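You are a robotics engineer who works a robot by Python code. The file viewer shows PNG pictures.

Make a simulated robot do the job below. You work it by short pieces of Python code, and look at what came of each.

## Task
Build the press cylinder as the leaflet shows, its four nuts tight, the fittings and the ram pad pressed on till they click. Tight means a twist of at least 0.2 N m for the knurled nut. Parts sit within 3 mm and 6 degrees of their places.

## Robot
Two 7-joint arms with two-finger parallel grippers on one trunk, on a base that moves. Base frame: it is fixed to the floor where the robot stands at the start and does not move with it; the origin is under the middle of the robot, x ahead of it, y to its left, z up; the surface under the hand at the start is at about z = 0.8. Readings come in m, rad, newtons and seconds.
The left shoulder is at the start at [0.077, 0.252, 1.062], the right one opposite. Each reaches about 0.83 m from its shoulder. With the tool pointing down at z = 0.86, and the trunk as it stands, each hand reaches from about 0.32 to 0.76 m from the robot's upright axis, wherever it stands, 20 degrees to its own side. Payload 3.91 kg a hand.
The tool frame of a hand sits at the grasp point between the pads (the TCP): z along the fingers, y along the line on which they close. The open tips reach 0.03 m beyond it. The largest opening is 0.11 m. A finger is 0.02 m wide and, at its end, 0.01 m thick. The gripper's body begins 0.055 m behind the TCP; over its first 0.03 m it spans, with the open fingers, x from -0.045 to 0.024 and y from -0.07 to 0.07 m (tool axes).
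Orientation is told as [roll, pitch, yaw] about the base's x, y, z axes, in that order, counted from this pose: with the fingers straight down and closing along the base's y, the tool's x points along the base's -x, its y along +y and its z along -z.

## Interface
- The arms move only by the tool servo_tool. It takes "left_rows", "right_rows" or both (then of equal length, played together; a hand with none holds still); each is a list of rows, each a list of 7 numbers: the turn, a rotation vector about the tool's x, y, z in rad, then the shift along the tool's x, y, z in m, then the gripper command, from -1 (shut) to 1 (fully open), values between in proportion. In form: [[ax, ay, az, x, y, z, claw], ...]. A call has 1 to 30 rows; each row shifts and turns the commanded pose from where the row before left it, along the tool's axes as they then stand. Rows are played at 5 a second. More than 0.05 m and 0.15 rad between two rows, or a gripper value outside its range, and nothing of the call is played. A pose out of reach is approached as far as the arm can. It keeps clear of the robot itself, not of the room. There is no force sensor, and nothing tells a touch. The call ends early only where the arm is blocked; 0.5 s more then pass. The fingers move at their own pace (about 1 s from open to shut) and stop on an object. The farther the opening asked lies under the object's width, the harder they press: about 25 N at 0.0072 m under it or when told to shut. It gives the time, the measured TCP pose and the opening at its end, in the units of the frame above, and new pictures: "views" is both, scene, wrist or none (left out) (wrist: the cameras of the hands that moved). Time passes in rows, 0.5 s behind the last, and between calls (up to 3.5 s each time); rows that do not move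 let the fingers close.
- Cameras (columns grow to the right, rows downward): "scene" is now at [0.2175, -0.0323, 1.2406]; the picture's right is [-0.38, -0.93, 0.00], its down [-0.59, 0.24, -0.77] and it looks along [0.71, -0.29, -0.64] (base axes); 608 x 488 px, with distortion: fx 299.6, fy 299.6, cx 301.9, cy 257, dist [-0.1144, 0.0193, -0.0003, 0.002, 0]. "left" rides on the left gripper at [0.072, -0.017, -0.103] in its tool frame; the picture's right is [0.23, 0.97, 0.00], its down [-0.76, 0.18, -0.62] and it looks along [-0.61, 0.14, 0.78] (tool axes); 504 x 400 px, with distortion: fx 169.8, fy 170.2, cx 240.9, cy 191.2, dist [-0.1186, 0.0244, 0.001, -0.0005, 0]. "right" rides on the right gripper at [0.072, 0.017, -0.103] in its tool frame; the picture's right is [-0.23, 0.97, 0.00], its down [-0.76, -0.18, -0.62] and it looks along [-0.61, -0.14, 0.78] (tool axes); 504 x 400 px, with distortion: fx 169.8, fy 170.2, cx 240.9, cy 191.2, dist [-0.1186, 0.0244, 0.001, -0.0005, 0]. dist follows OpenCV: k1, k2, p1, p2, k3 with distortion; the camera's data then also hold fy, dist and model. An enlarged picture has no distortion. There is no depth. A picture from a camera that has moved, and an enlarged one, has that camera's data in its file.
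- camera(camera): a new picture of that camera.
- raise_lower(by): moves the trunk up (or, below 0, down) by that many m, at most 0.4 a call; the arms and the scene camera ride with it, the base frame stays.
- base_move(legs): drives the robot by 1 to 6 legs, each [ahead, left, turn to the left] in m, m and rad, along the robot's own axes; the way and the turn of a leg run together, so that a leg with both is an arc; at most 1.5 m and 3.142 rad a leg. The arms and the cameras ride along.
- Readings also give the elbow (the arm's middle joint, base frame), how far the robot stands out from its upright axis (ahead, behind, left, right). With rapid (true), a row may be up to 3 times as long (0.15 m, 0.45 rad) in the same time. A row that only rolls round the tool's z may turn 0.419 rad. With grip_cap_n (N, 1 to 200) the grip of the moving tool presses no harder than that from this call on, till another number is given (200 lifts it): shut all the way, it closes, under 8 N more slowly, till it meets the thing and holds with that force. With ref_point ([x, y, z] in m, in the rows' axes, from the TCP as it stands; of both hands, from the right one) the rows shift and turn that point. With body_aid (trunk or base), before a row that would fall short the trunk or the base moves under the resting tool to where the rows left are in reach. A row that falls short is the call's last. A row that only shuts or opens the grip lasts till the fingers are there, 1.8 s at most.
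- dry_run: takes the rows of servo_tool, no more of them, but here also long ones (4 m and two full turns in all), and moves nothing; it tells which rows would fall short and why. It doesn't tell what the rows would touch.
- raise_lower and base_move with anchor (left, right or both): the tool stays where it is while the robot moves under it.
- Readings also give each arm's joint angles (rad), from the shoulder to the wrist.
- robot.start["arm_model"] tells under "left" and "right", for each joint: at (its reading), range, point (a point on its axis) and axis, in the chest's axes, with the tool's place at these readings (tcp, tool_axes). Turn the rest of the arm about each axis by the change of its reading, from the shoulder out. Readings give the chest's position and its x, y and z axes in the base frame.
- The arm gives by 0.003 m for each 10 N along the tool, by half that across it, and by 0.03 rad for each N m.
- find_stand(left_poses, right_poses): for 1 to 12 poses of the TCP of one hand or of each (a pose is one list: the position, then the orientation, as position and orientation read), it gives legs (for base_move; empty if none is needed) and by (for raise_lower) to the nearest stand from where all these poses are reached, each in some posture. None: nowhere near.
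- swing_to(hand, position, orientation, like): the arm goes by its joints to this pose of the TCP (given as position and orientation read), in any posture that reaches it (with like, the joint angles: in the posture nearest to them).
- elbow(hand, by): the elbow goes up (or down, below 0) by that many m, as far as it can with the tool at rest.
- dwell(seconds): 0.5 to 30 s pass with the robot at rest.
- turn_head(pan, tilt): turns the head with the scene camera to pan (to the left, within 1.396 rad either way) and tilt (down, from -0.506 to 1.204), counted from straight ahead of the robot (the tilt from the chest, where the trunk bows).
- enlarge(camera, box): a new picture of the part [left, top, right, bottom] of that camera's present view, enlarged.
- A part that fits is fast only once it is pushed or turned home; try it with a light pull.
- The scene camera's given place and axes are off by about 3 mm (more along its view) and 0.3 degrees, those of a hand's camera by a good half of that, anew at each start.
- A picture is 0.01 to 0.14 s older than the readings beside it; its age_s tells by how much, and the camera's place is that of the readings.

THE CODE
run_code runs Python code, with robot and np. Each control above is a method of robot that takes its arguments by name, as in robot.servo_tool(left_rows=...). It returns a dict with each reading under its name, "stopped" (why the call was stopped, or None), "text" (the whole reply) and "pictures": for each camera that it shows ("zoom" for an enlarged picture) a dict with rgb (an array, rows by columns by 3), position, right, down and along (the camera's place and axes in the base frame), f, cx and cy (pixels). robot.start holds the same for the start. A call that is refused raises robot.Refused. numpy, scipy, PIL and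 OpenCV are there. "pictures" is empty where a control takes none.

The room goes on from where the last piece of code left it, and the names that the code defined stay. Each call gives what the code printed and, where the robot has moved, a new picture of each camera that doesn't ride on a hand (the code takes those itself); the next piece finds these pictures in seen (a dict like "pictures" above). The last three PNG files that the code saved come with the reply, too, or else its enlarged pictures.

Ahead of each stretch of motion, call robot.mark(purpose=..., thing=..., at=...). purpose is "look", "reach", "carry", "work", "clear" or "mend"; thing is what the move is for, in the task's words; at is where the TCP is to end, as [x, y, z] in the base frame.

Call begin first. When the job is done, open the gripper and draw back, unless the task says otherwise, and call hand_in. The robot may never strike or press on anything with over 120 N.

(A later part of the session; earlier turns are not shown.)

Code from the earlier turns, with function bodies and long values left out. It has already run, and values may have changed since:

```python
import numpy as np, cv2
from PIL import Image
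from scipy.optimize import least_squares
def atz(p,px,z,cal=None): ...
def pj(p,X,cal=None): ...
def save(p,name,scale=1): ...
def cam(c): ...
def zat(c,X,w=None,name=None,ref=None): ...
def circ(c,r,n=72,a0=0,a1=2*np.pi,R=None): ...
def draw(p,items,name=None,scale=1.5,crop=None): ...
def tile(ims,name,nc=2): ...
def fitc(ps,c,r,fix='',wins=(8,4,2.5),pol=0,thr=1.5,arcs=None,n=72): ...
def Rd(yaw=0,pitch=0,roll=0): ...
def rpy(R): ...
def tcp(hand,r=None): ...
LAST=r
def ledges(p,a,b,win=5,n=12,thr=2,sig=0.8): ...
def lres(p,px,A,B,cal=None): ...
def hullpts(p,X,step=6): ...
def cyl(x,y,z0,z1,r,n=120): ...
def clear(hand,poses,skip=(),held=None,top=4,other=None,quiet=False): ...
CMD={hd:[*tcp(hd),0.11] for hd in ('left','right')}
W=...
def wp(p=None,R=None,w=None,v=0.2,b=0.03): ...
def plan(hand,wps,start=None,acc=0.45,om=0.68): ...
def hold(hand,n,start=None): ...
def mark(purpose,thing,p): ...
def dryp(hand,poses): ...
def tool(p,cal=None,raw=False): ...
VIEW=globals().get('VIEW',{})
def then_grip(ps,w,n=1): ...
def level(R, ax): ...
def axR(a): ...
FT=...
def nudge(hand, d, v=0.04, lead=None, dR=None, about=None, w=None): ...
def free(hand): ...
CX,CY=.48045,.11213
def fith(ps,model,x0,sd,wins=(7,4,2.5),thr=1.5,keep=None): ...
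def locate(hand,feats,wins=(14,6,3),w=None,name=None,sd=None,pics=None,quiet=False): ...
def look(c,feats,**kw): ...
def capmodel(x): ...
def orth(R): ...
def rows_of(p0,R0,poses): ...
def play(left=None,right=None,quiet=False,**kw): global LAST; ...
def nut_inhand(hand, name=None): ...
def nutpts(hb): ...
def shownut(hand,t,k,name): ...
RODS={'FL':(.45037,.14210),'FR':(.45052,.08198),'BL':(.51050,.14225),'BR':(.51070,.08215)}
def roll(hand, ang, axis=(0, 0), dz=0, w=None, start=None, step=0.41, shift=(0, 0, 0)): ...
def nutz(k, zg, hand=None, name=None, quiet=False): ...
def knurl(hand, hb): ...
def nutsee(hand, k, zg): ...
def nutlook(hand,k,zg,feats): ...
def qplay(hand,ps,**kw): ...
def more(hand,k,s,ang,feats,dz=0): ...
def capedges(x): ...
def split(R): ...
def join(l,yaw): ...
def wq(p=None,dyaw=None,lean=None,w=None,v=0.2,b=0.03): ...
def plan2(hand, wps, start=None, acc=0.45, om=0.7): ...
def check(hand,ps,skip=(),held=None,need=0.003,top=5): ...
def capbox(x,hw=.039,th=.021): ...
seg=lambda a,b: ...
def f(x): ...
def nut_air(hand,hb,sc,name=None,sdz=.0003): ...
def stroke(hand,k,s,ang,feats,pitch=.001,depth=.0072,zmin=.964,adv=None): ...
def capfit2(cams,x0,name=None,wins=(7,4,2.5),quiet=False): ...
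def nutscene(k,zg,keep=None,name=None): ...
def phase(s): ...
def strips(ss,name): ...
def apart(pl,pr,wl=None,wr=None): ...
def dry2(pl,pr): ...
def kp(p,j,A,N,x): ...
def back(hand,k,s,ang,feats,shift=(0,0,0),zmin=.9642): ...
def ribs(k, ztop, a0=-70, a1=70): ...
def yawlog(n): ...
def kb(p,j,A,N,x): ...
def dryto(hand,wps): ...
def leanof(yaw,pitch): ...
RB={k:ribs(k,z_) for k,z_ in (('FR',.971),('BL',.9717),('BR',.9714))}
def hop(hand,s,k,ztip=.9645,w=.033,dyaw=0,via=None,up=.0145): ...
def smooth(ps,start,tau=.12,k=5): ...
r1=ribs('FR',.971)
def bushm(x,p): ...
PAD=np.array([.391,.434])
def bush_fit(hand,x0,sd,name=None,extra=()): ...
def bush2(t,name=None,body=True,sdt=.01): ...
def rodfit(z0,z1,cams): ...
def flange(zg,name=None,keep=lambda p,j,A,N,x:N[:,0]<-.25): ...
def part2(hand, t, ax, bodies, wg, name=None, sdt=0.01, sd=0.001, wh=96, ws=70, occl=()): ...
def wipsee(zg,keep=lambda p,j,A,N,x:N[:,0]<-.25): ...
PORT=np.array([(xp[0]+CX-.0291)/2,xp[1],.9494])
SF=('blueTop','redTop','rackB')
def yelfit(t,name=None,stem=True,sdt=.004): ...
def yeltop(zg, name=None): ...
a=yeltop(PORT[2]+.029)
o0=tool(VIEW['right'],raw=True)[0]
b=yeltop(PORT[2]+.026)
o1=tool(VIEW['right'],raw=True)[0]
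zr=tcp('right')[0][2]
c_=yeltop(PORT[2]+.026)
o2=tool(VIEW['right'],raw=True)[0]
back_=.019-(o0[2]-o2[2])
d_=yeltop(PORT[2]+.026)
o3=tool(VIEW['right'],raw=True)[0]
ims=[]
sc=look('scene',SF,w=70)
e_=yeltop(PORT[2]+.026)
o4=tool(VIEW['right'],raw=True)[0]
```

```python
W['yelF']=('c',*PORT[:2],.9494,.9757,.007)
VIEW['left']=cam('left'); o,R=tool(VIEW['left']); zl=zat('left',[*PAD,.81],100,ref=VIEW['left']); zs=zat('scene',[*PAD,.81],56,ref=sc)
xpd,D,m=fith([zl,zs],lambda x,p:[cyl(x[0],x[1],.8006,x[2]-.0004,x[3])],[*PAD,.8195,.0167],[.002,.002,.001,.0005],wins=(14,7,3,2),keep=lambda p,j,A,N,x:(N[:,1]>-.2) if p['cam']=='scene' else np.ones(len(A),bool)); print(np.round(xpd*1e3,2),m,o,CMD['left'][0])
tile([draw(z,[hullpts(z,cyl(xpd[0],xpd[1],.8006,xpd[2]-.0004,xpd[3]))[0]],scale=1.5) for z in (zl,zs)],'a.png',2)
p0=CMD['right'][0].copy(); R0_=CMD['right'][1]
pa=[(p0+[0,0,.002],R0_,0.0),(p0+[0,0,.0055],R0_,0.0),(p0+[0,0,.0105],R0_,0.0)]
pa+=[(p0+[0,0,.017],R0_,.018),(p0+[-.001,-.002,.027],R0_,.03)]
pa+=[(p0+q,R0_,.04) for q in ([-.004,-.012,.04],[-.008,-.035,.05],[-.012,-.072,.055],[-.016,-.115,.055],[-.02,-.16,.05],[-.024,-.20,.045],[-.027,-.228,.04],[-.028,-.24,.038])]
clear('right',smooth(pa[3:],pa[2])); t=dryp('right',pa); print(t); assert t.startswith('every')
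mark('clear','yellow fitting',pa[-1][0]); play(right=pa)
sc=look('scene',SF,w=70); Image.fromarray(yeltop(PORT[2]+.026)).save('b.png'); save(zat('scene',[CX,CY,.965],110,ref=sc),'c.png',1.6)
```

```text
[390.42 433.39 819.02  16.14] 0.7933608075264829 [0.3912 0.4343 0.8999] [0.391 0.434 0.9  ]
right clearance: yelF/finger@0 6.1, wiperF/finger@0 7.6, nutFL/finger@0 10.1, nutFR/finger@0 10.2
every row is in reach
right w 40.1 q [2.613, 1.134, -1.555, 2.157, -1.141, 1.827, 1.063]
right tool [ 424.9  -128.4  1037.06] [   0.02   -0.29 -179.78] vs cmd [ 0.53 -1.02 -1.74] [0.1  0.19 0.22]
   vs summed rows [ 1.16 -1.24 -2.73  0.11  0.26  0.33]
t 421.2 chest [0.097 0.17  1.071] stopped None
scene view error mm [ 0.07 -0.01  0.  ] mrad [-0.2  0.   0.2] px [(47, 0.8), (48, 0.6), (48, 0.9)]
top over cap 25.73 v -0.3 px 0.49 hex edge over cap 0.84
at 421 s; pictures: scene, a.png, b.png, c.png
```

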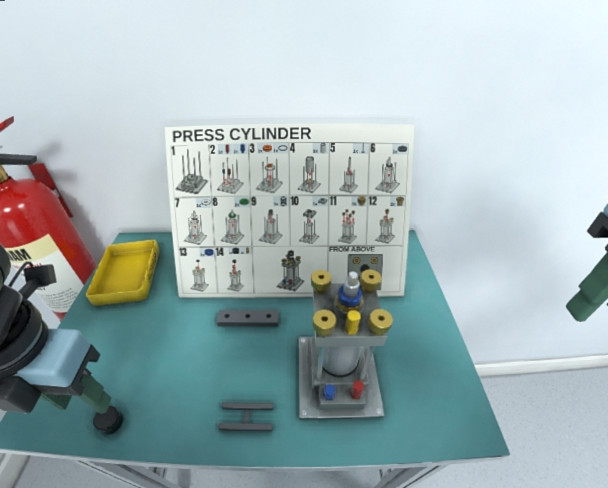

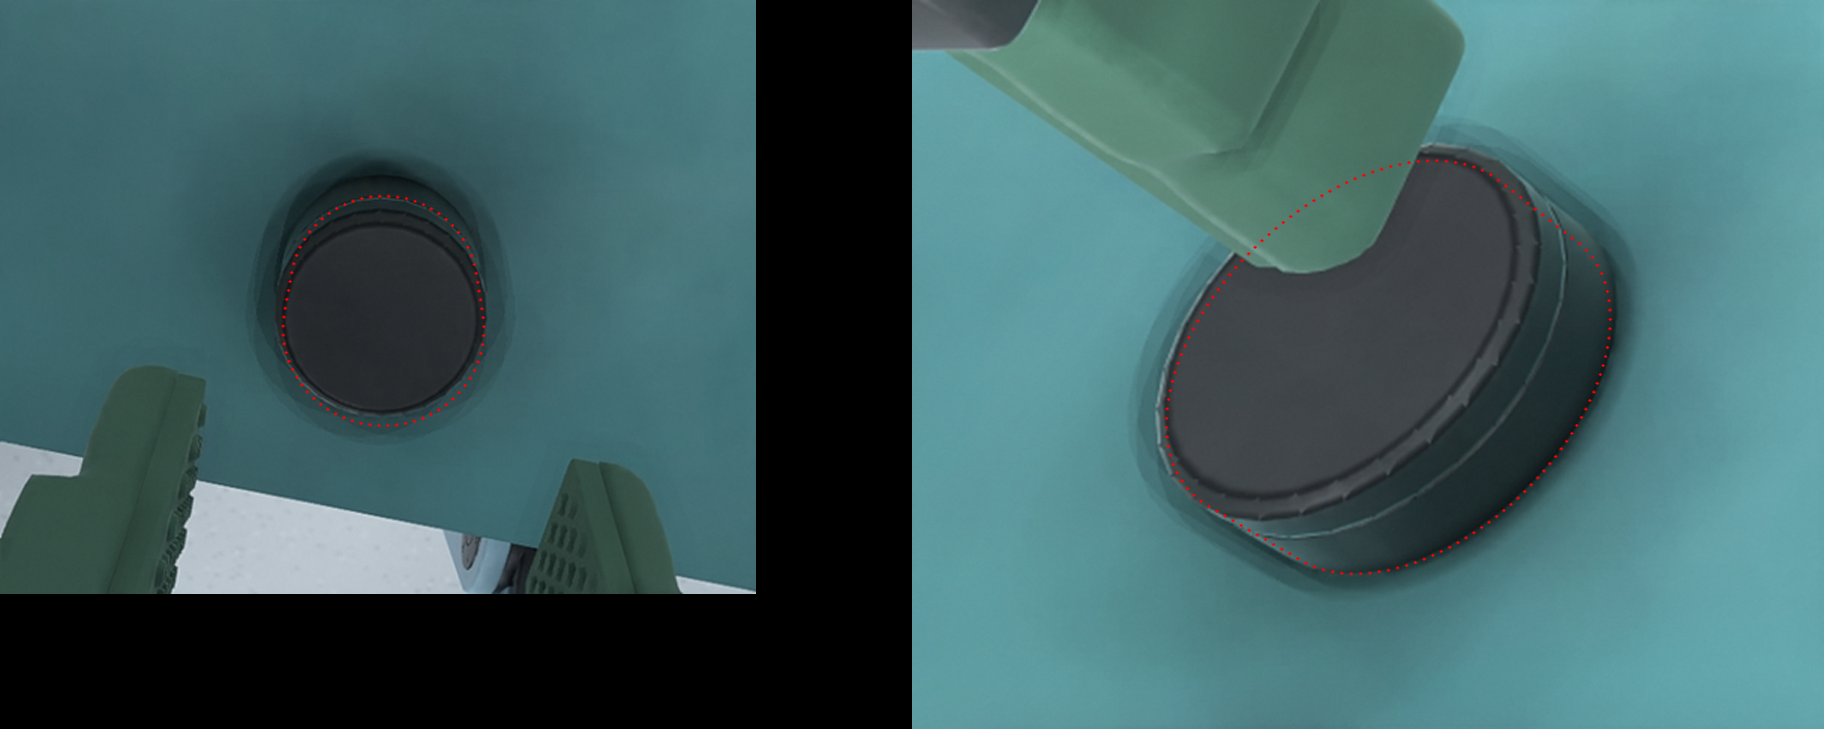

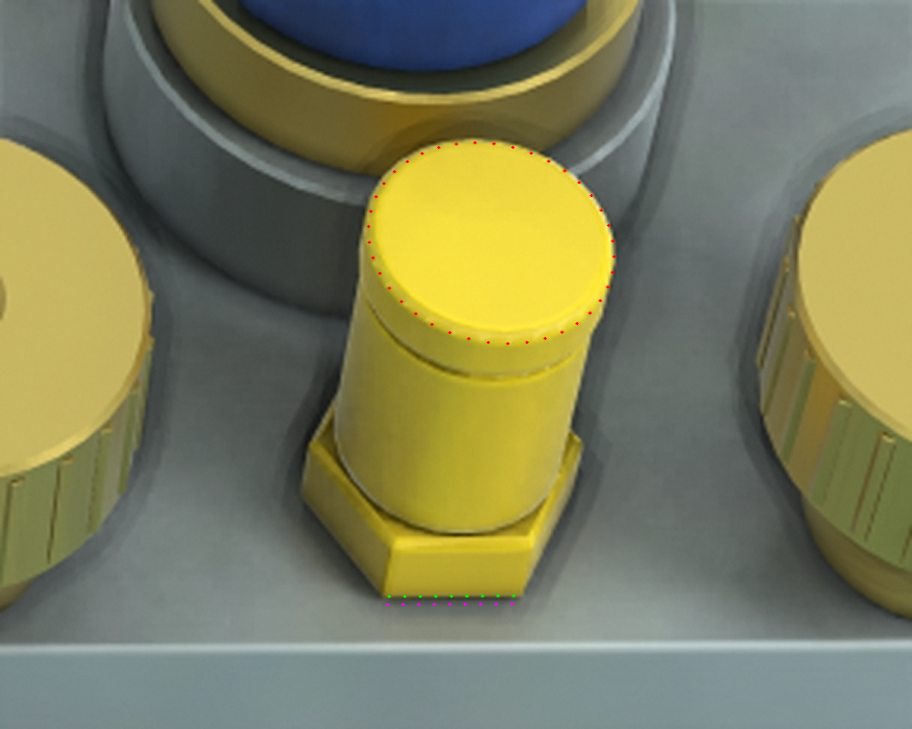

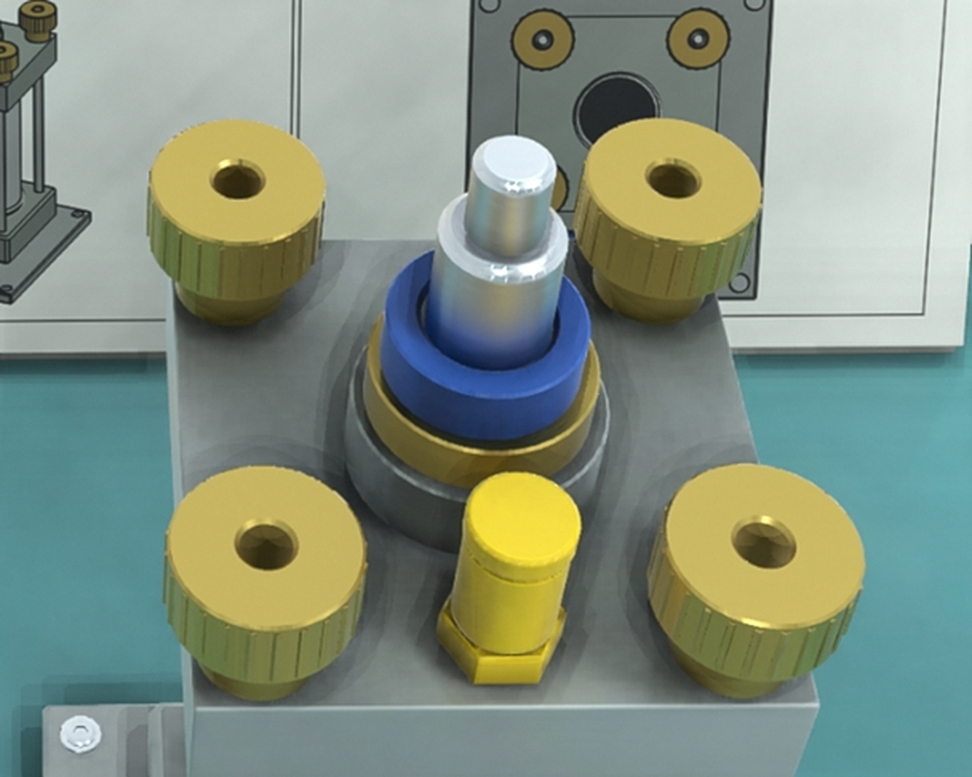

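```python
VIEW['left']=cam('left'); o,R=tool(VIEW['left']); zl=zat('left',[*PAD,.81],100,ref=VIEW['left']); zs=zat('scene',[*PAD,.81],56,ref=sc)
padm=lambda x,p:[np.r_[cyl(x[0],x[1],.8006,x[2]-.001,x[3]),circ([x[0],x[1],x[2]],x[3]-.001)]]
xl,D,m=fith([zl],padm,[.393,.434,.8197,.0168],[.002,.002,.0007,.0003],wins=(8,5,3,2)); print('left',np.round(xl*1e3,2),m)
xs,D,m=fith([zs],padm,[.391,.434,.820,.0168],[.002,.002,.001,.0005],wins=(10,5,3,2),keep=lambda p,j,A,N,x:~((A[:,0]<345)&(A[:,1]<175))); print('scene',np.round(xs*1e3,2),m)
tile([draw(z,[hullpts(z,padm(x,z)[0])[0]],scale=1.5) for z,x in ((zl,xl),(zs,xs))],'a.png',2)
zt=zat('scene',[CX,CY,1.0],40,ref=sc)
xt,E,m=fitc([zt],[CX-.0003,CY-.0002,1.0065],.004,fix='x',wins=(10,5,3)); print('stub top',np.round((xt-[CX,CY,0,0])*1e3,2),m)
xr=rodfit(.98,.991,['scene'])
draw(zt,[circ(xt[:3],xt[3],40),hullpts(zt,cyl(xt[0],xt[1],.9945,1.0055,.005))[0],hullpts(zt,cyl(xt[0],xt[1],.979,.993,.008))[0]],'b.png',1.5)
save(zat('scene',atz(sc,[290,272],.85),50,ref=sc),'c.png',1.5)
```

```text
left [393.06 434.37 819.64  16.74] 0.22774329096627355
scene [391.19 433.92 819.23  16.89] 0.356250845600357
stub top [  -0.3    -0.33 1006.65    4.37] 0.8236212787529587
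rod [ 0.06 -0.02  8.  ] 0.14 [20]
at 421 s; pictures: a.png, b.png, c.png
```

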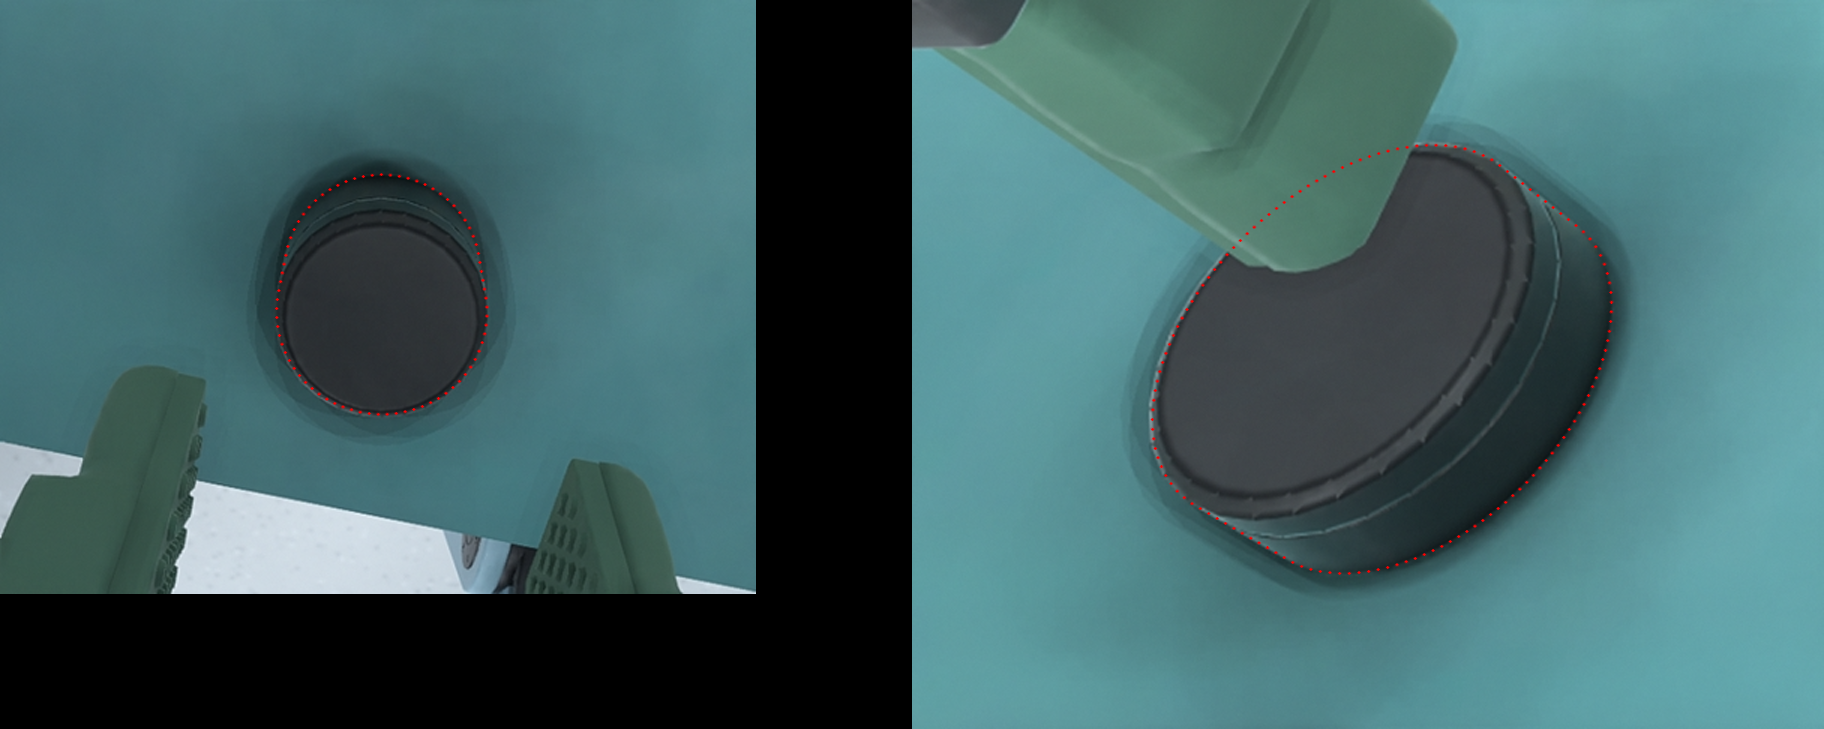

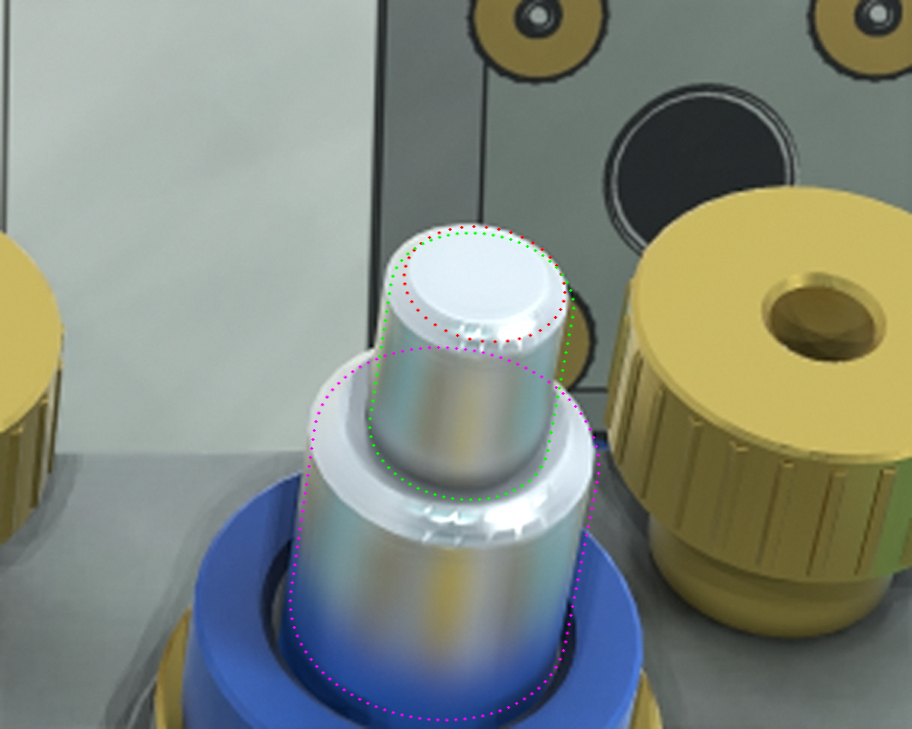

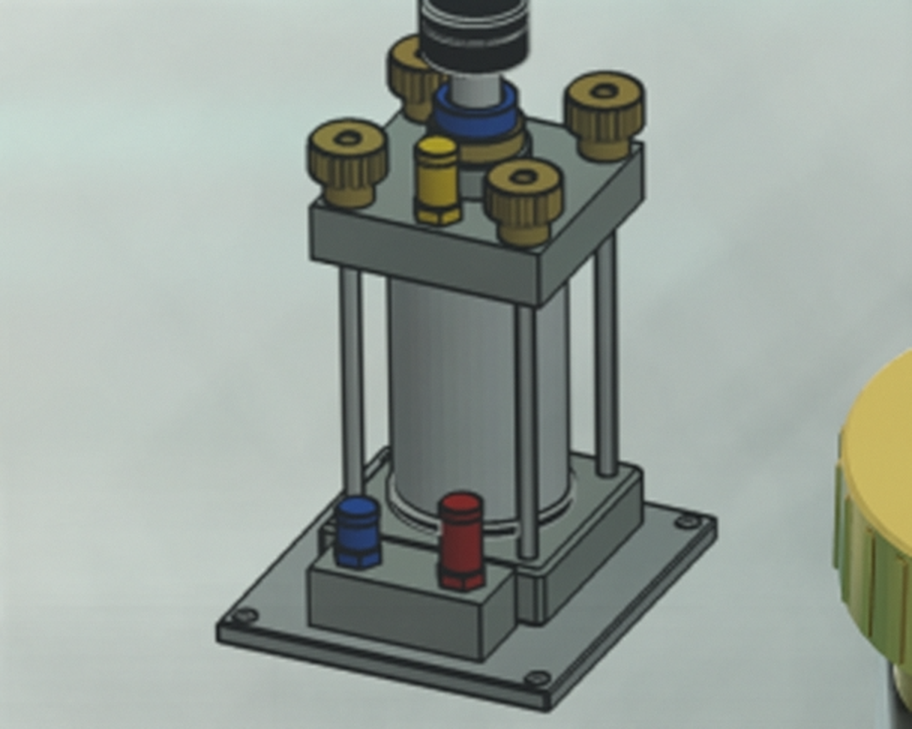

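```python
free('left'); d=np.r_[(xl[:2]-o[:2])*.9,.8355-o[2]]; p0=CMD['left'][0]
pl=plan('left',[wp(p0+d*[1,1,.65],v=.15,b=.01),wp(p0+d,v=.06)])
assert check('left',pl,skip=('pad',))
pl=then_grip(pl+[pl[-1]],0.0)
mark('reach','ram pad',o+d); play(left=pl,grip_cap_n=200)
o,R=tool(VIEW['left']); zl=zat('left',[*PAD,.812],110,ref=VIEW['left'])
xl2,D,m=fith([zl],lambda x,p:[np.r_[cyl(x[0],x[1],x[2]+.0005,x[2]+.0185,.0168),circ([x[0],x[1],x[2]+.0195],.0158)]],[*xl[:2],.8001],[.002,.002,.0006],wins=(16,8,4,2.5),keep=lambda p,j,A,N,x:np.abs(N[:,1])>.45)
hbP=(xl2-o)@R; axP=R.T@[0,0,1.]; print(xl2,m,hbP*1e3, LAST['right_grip_width'])
draw(zl,[hullpts(zl,cyl(xl2[0],xl2[1],xl2[2]+.0005,xl2[2]+.0188,.0168))[0]],'a.png',1.6)
```

```text
left clearance: table/finger@14 5.8
5 rows; every row is in reach
left w 32.4 q [1.991, 1.187, -1.552, 2.436, 1.447, -1.541, -1.883]
left tool [394.69 434.32 835.45] [ -0.1    0.02 179.94] vs cmd [ 2.04  0.39 -0.26] [ 0.1  -0.02 -0.06]
   vs summed rows [ 1.15  1.54 -0.36  0.17  0.04 -0.02]
t 423.5 chest [0.097 0.17  1.071] stopped None
[0.3932 0.4344 0.8004] 0.35813643713752485 [-1.5466 -0.0282 35.0724] 0.0401
at 424 s; pictures: scene, a.png
```

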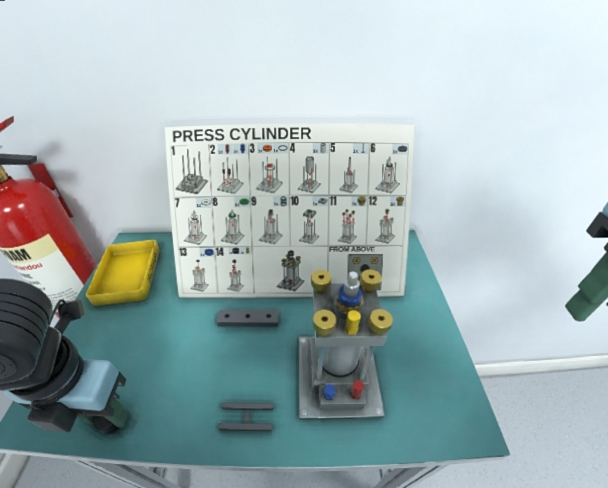

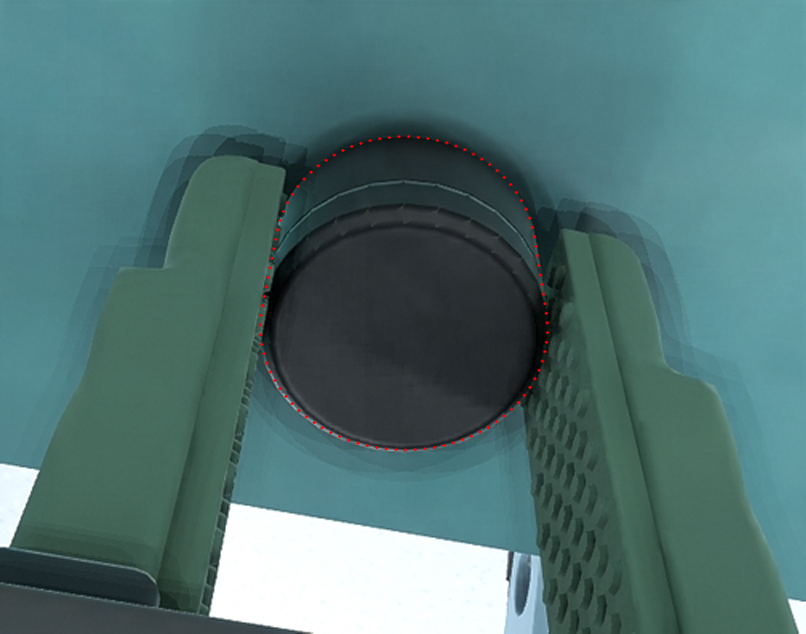

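```python
W.pop('pad',None); AX=np.array([CX-.0002,CY-.0001])
padpts=hbP+cyl(0,0,0,.0195,.017,40)@axR(axP).T; padpts=np.r_[padpts,hbP+circ([0,0,0],.008,12),hbP+circ([0,0,0],.003,6)]
Rp=level(Rd(180),axP); tgt=np.array([*AX,1.0130])-Rp@hbP; q0=CMD['left'][0]; print(tgt,rpy(Rp))
pl=plan('left',[wp(q0+[0,0,.03],v=.12,b=.015),wp([.445,.28,1.05],Rp,b=.08,v=.24),wp(tgt+[-.003,.02,.02],b=.02),wp(tgt,v=.06)])
assert check('left',pl,held=(.0324,padpts),skip=(('table','held'),('table','finger')),top=4) and apart(pl,None)>.08
mark('carry','ram pad',tgt); play(left=pl)
FT['yelT']=(np.array([PORT[0],PORT[1]-.0002,.9752]),.0068,0)
LF_=('hFL','hFR','hBL','hBR')
locate('left',[FT[k] for k in LF_],name='b.png'); sc=look('scene',SF+('hFL','hFR'),w=70); o,R=tool(VIEW['left'])
PB=[(.0005,.0188,.0168)]
xp_=part2('left',o+R@hbP,axP,PB,.0324,'a.png',wh=110,ws=76); save(VIEW['left'],'c.png',1.6)
```

```text
[0.4818 0.1119 1.0481] [ -0.1    0.02 180.  ]
left clearance: stub/held@44 6.0, piston/held@44 18.5, wiperF/held@44 35.0, yelF/held@44 37.6
15 rows; every row is in reach
hands at least 127 mm apart, row 14.5
left w 32.4 q [2.487, 0.063, -1.456, 1.497, 1.915, -1.73, -1.651]
left tool [ 482.33  111.43 1044.22] [ -0.26   0.   179.89] vs cmd [ 0.54 -0.5  -3.85] [ 0.16  0.01 -0.11]
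   vs summed rows [ 0.11  0.46 -4.4   0.23  0.07 -0.06]
t 427.0 chest [0.097 0.17  1.071] stopped None
left view error mm [-0.06 -0.38  0.14] mrad [-0.4  0.1 -0.3] px [(14, 0.9), (10, 1.2), (48, 1.4), (48, 0.3)]
scene view error mm [ 0.25 -0.01 -0.18] mrad [-0.2  0.1  0.2] px [(47, 0.7), (48, 0.6), (48, 0.8), (47, 1.3), (47, 1.6)]
part at [   0.52   -0.89 1009.75] tilt deg [-0.26  0.13] in hand [-1.29 -0.05 34.62] px 0.35
at 427 s; pictures: scene, b.png, a.png, c.png
```

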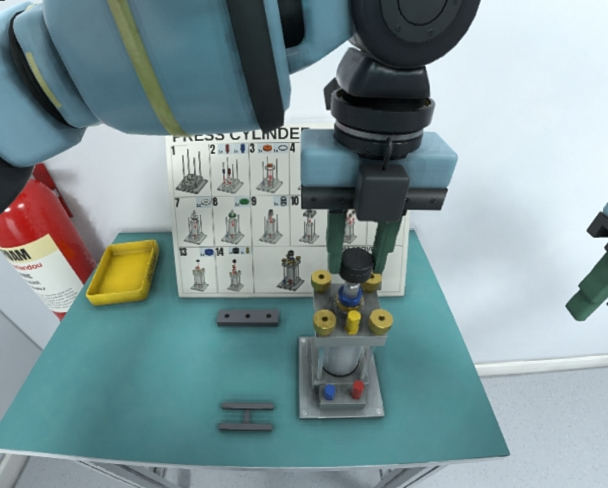

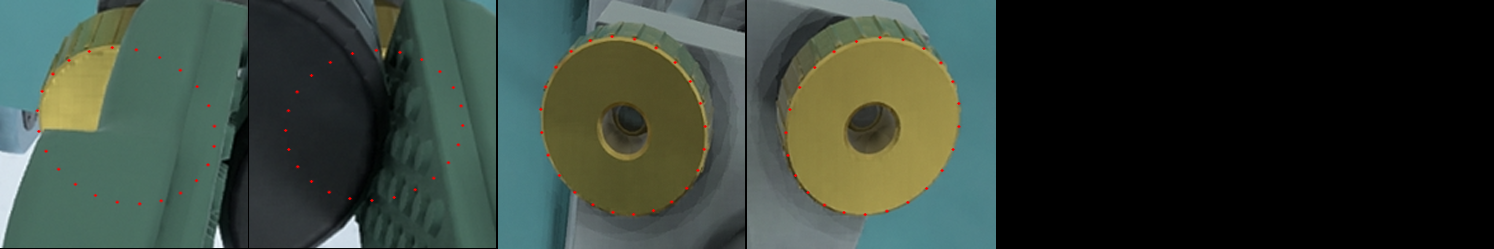

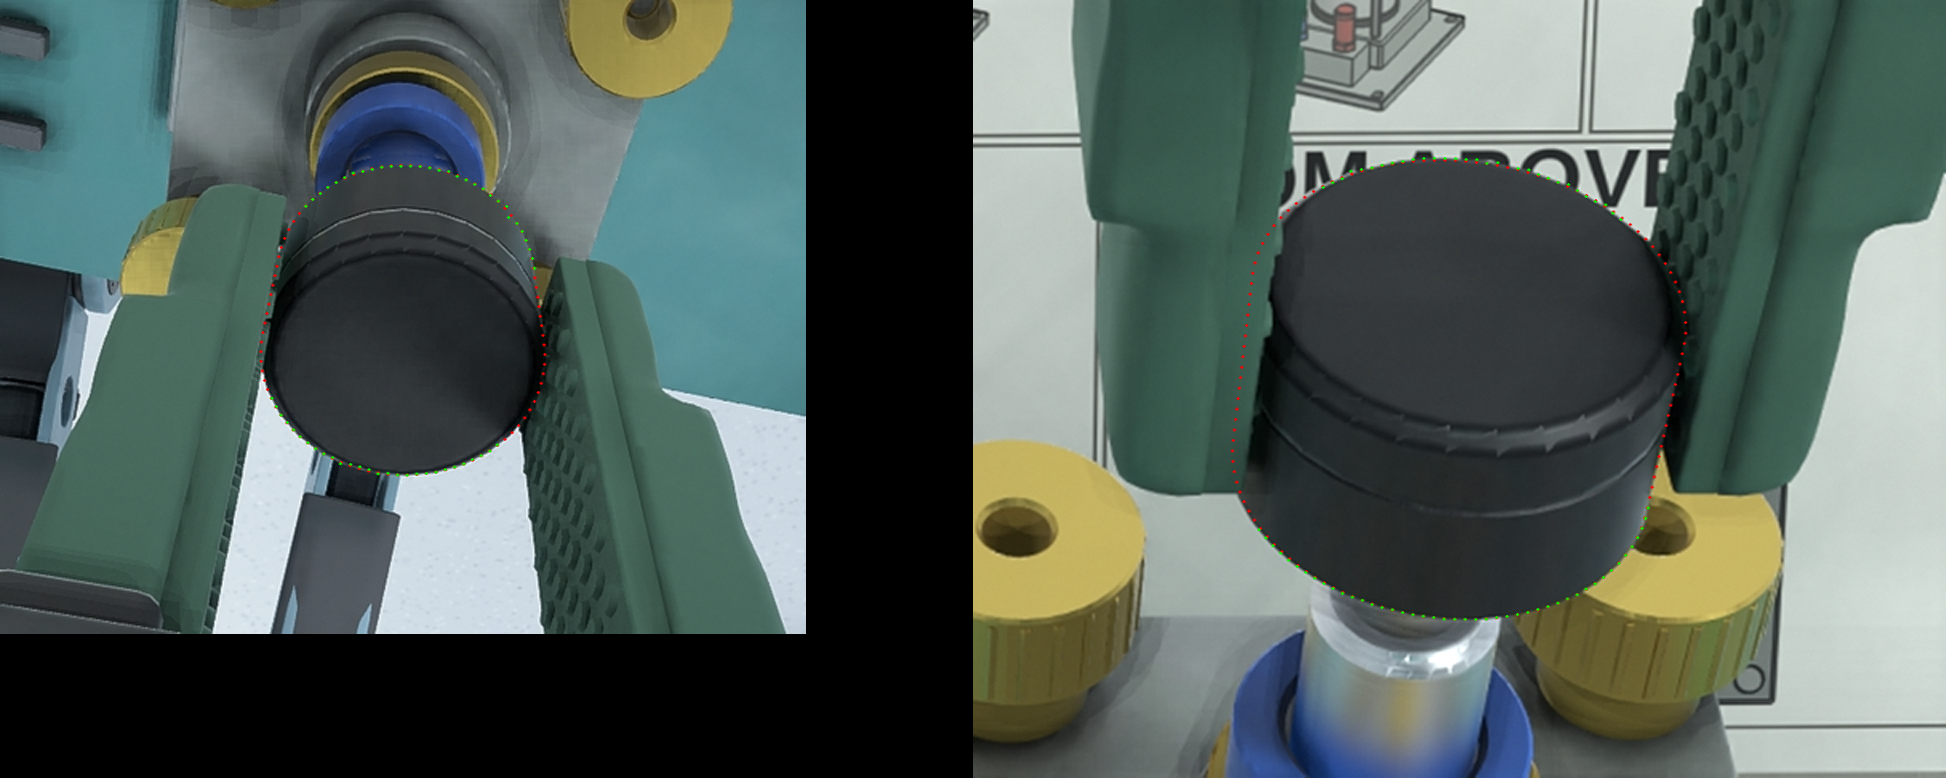

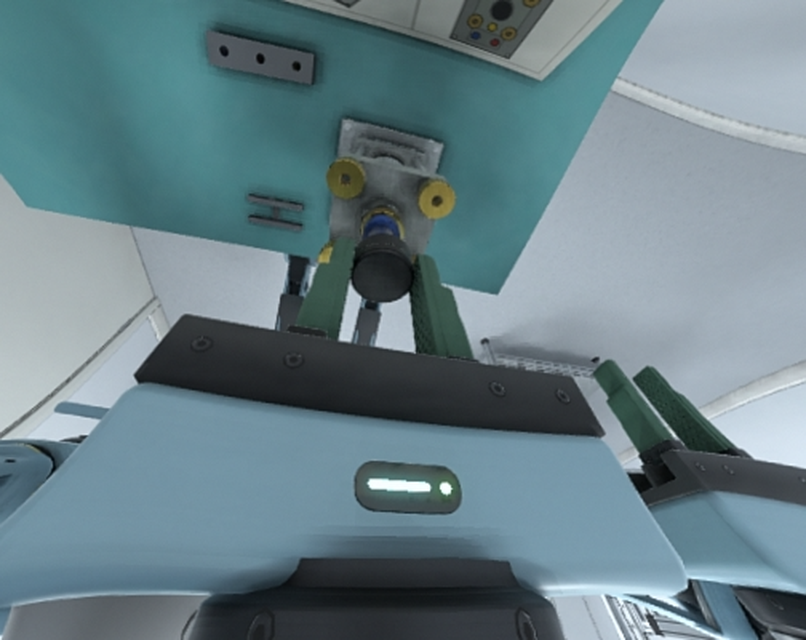

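```python
hbP=(xp_[:3]-o)@R; d=np.r_[(AX-xp_[:2])*.8,1.0015-xp_[2]]; oP0=tool(VIEW['left'],raw=True)[0]
mark('carry','ram pad',o+[d[0],d[1],.994-xp_[2]])
play(left=nudge('left',d,v=.014,lead=.2))
LF_=('hBL','hBR')
locate('left',[FT[k] for k in LF_]); sc=look('scene',SF+('hFL','hFR'),w=70); o,R=tool(VIEW['left'])
xp_=part2('left',o+R@hbP,axP,PB,.0324,'a.png',wh=110,ws=76); oP1=tool(VIEW['left'],raw=True)[0]; print(d*1e3,(oP1-oP0)*1e3)
```

```text
left w 32.4 q [2.471, 0.066, -1.463, 1.515, 1.902, -1.717, -1.642]
left tool [ 481.49  112.53 1036.01] [ -0.3   -0.07 179.96] vs cmd [ 0.28 -0.04 -3.81] [ 0.19  0.09 -0.04]
   vs summed rows [-0.16  0.93 -4.36  0.26  0.14  0.01]
t 428.1 chest [0.097 0.17  1.071] stopped None
left view error mm [ 0.17 -1.17  0.12] mrad [-1.1 -0.1 -0.1] px [(48, 2.2), (48, 0.3)]
scene view error mm [ 0.19 -0.05 -0.27] mrad [-0.2 -0.   0.2] px [(47, 0.7), (48, 0.6), (48, 0.8), (47, 1.1), (48, 1.8)]
part at [  -0.52   -0.84 1000.76] tilt deg [-0.21  0.16] in hand [-1.7   0.1  35.37] px 0.42
[-0.5755  0.6315 -8.2539] [-0.8385  1.0915 -8.2147]
at 428 s; pictures: scene, a.png
```

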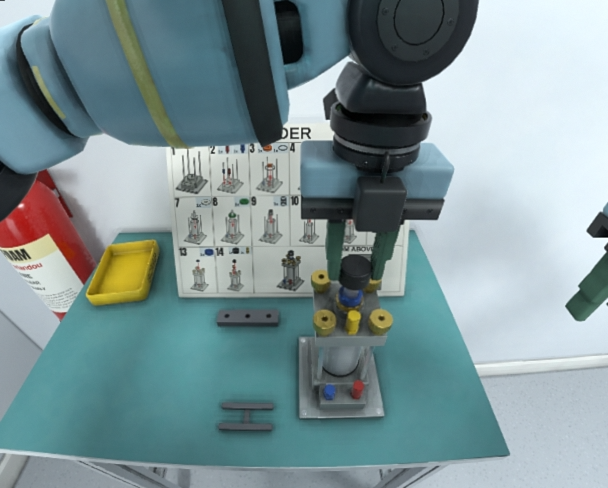

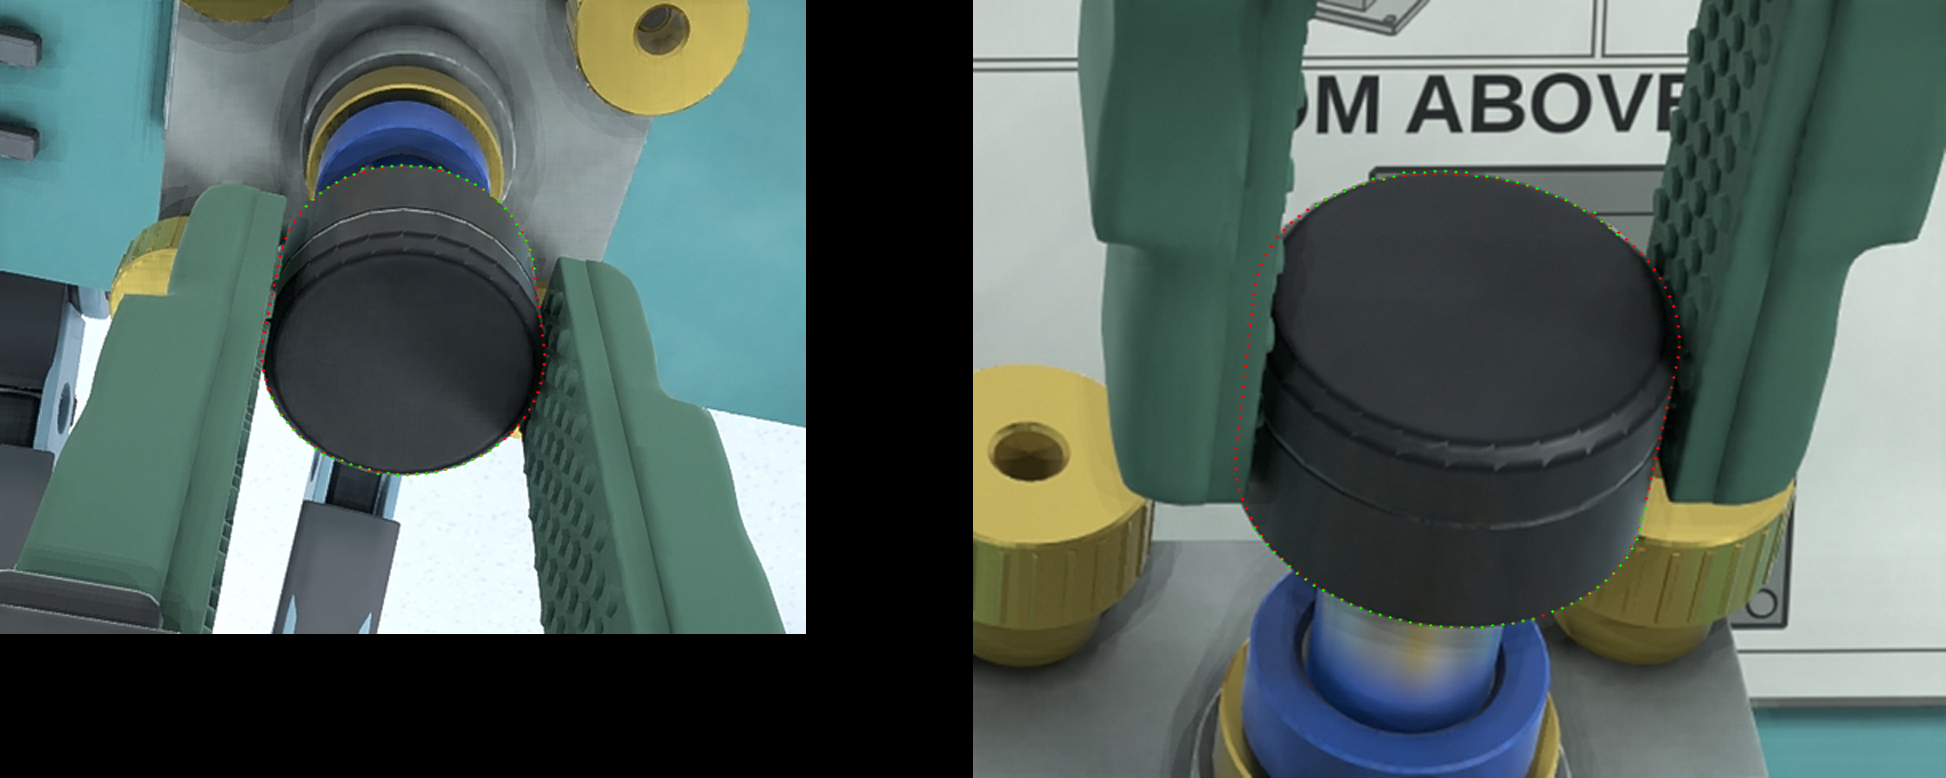

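```python
def padsee(zg):
    zs=zat('scene',[CX,CY,zg+.004],70,ref=VIEW['scene'])
    x,D,m=fith([zs],lambda x,p:[cyl(x[0],x[1],x[2]+.0005,x[2]+.0188,.0168)],[*AX,zg],[.0001,.0005,.003],wins=(16,8,4,2),keep=lambda p,j,A,N,x:np.abs(N[:,1])>.55)
    print('pad underside',np.round((x-[CX,CY,0])*1e3,2),round(m,2)); return x,draw(zs,[hullpts(zs,cyl(x[0],x[1],x[2]+.0005,x[2]+.0188,.0168),9)[0]],scale=1.5)
x0_,a=padsee(1.001)
mark('work','ram pad',oP1+[0,0,-.007])
play(left=nudge('left',[.0001,.0004,-.0195],v=.02),quiet=True); zr=tcp('left')[0][2]; VIEW['left']=cam('left')
sc=look('scene',SF,w=70); oP2=tool(VIEW['left'],raw=True)[0]; x1_,b=padsee(max(.994,1.001+oP2[2]-oP1[2]))
print('hand went',(oP2-oP1)*1e3,'force about',(.0195-(oP1[2]-oP2[2]))/.0003)
tile([a,b],'a.png',2)
```

```text
pad underside [  -0.22   -0.85 1000.45] 0.45
scene view error mm [0.08 0.02 0.  ] mrad [-0.2  0.1  0.2] px [(47, 0.8), (48, 0.6), (48, 0.8)]
pad underside [ -0.22  -0.04 994.27] 0.62
hand went [ 0.2796  1.6225 -6.7113] force about 42.629023390316064
at 430 s; pictures: scene, a.png
```

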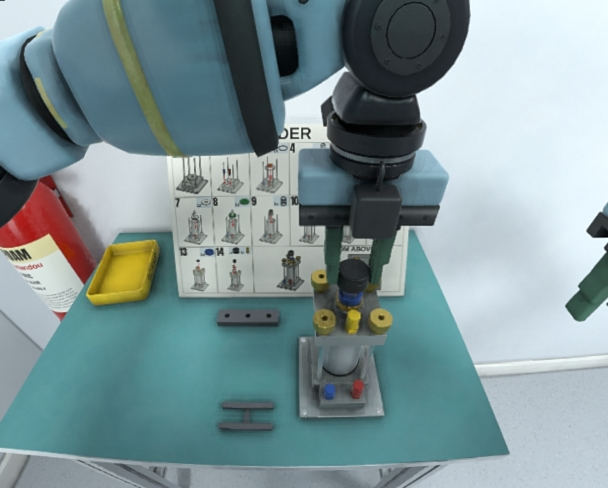

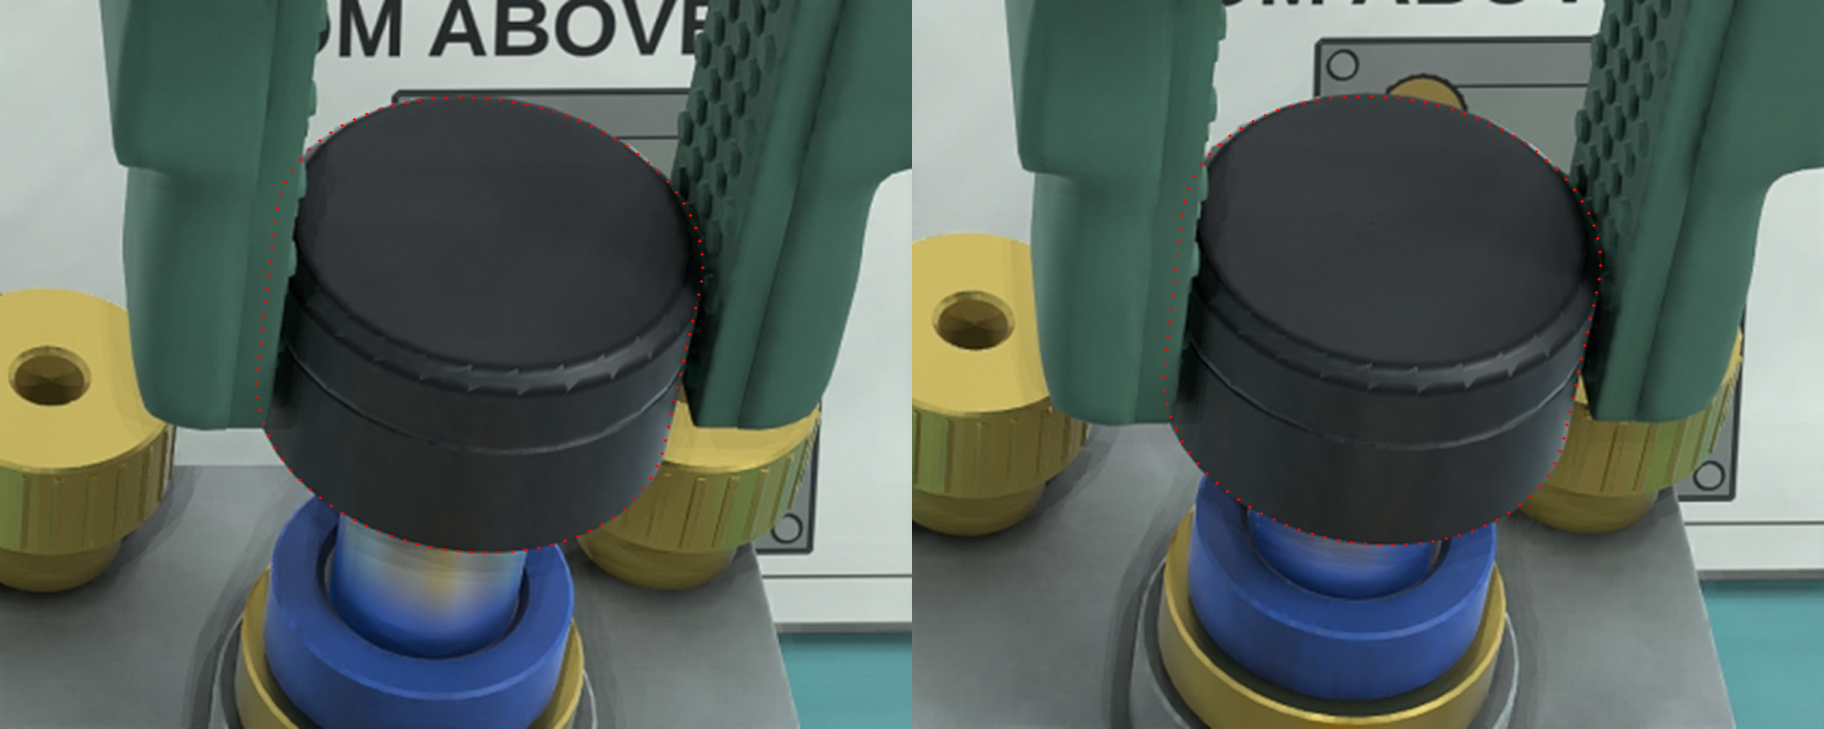

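```python
back_=.0195-(oP1[2]-oP2[2])
play(left=nudge('left',[0,-.0004,back_-.0012],v=.03))
sc=look('scene',SF,w=70); x2_,a=padsee(.9943); oP3=tool(VIEW['left'],raw=True)[0]; print((oP3-oP2)*1e3)
mark('work','ram pad',oP3+[0,0,.006])
play(left=hold('left',3),quiet=True,grip_cap_n=1.5)
play(left=nudge('left',[0,0,.0075],v=.012))
sc=look('scene',SF,w=70); x3_,b=padsee(.9945); oP4=tool(VIEW['left'],raw=True)[0]; print('hand rose',(oP4-oP3)*1e3)
tile([a,b],'a.png',2)
```

```text
left w 32.3 q [2.457, 0.072, -1.461, 1.531, 1.885, -1.712, -1.634]
left tool [ 482.05  111.86 1030.26] [ -0.12   0.16 179.9 ] vs cmd [ 0.74 -0.71 -1.65] [ 0.01 -0.15 -0.1 ]
   vs summed rows [ 0.28  0.28 -2.2   0.08 -0.1  -0.06]
t 434.8 chest [0.098 0.171 1.07 ] stopped None
scene view error mm [ 0.06 -0.01  0.04] mrad [-0.2 -0.   0.1] px [(47, 0.7), (48, 0.5), (48, 0.9)]
pad underside [ -0.23  -0.44 994.5 ] 0.54
[ 0.2754 -2.2843  0.9654]
left w 33.2 q [2.477, 0.072, -1.47, 1.522, 1.906, -1.709, -1.642]
left tool [ 481.25  113.23 1035.65] [ -0.15   0.08 179.92] vs cmd [-0.06  0.66 -3.75] [ 0.05 -0.07 -0.08]
   vs summed rows [-0.5   1.64 -4.3   0.11 -0.01 -0.03]
t 437.6 chest [0.098 0.171 1.07 ] stopped None
scene view error mm [0.08 0.02 0.04] mrad [-0.1 -0.   0.2] px [(47, 0.6), (48, 0.7), (48, 0.9)]
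pad underside [ -0.21   0.21 994.93] 0.57
hand rose [-0.7947  1.3623  5.3924]
at 438 s; pictures: scene, a.png
```

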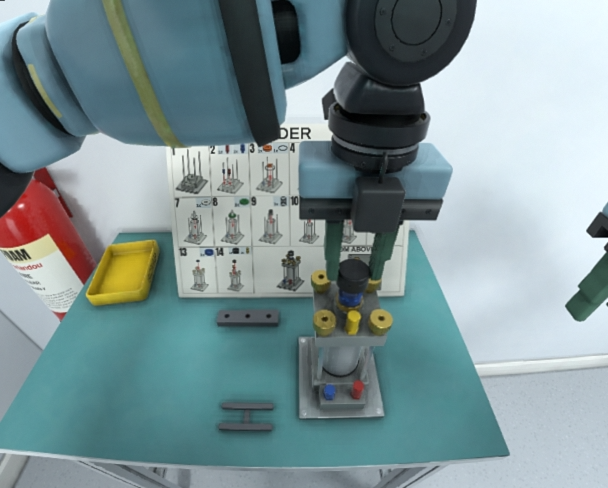

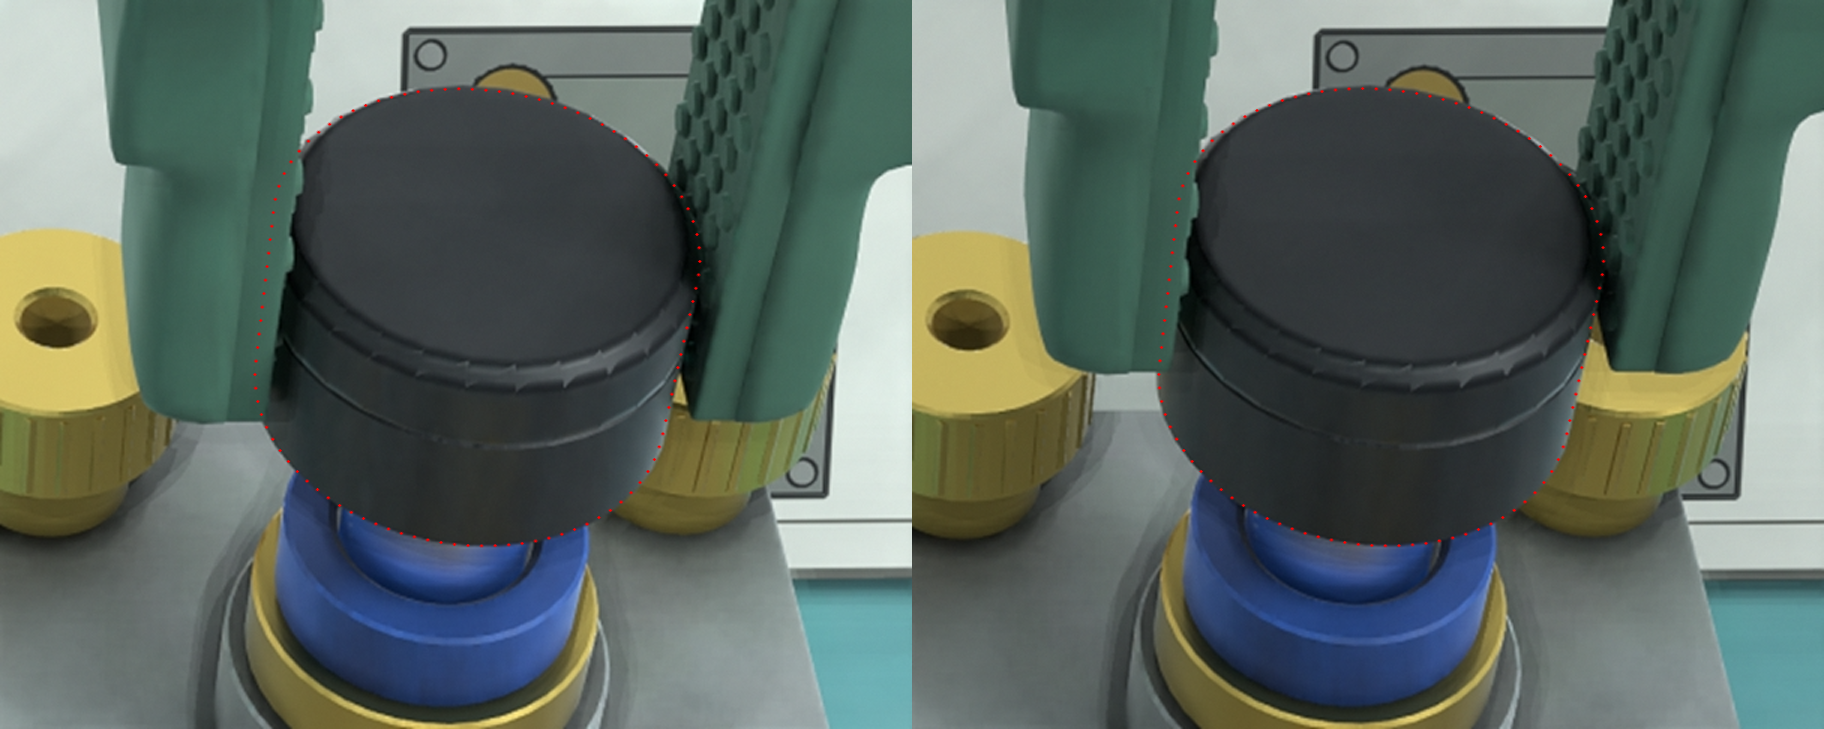

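```python
W['padF']=('c',*AX,.994,1.0142,.017)
p0=CMD['left'][0].copy(); st=(p0,CMD['left'][1],.046)
pa=[st]+plan('left',[wp(p0+[0,0,.034],v=.1,b=.015),wp([.43,.36,1.06],v=.22)],start=st)
c=clear('left',smooth(pa[1:],pa[0])); t=dryp('left',pa); print(t); assert c[0][1][0]>.003 and t.startswith('every')
mark('clear','ram pad',pa[-1][0]); play(left=pa,grip_cap_n=200)
sc=look('scene',SF,w=70); x4_,a=padsee(.9945)
for k in RODS: nutscene(k,.9712,keep=lambda p,j,A,N,x:np.abs(N[:,1])>0.5)
yeltop(PORT[2]+.026)
save(zat('scene',[CX-.01,CY,.925],200,ref=sc),'a.png',2)
tile([ribs('FR',.971),RB['FR'],ribs('BL',.9717),RB['BL'],ribs('FL',.9713),r1],'b.png',1)
save(zat('left',[CX,CY,.92],150,ref=VIEW['left']),'c.png',2); print(pj(VIEW['left'],np.array([CX,CY,.92])))
```

```text
left clearance: padF/finger@0 5.4, stub/finger@0 17.7, piston/finger@0 21.1, wiperF/finger@0 33.2
every row is in reach
left w 46.4 q [2.48, 0.82, -1.34, 2.107, 2.032, -1.848, -1.754]
left tool [ 430.59  361.07 1057.64] [ -0.05   0.12 179.85] vs cmd [ 0.59  1.07 -2.36] [-0.06 -0.1  -0.15]
   vs summed rows [-0.03  1.98 -2.58  0.01 -0.05 -0.11]
t 444.8 chest [0.098 0.171 1.07 ] stopped None
scene view error mm [0.06 0.01 0.03] mrad [-0.2  0.   0.2] px [(48, 0.6), (48, 0.7), (48, 0.7)]
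pad underside [ -0.21  -0.06 995.21] 0.46
FL scene: h 1.05 off [ 0.01 -0.05] px 0.35
FR scene: h 0.71 off [-0.02 -0.1 ] px 0.27
BL scene: h 1.44 off [0.02 0.09] px 0.31
BR scene: h 1.15 off [-0.   -0.01] px 0.15
top over cap 25.64 v -0.27 px 0.41 hex edge over cap 0.81
[399.8853 137.4825]
at 445 s; pictures: scene, a.png, b.png, c.png
```

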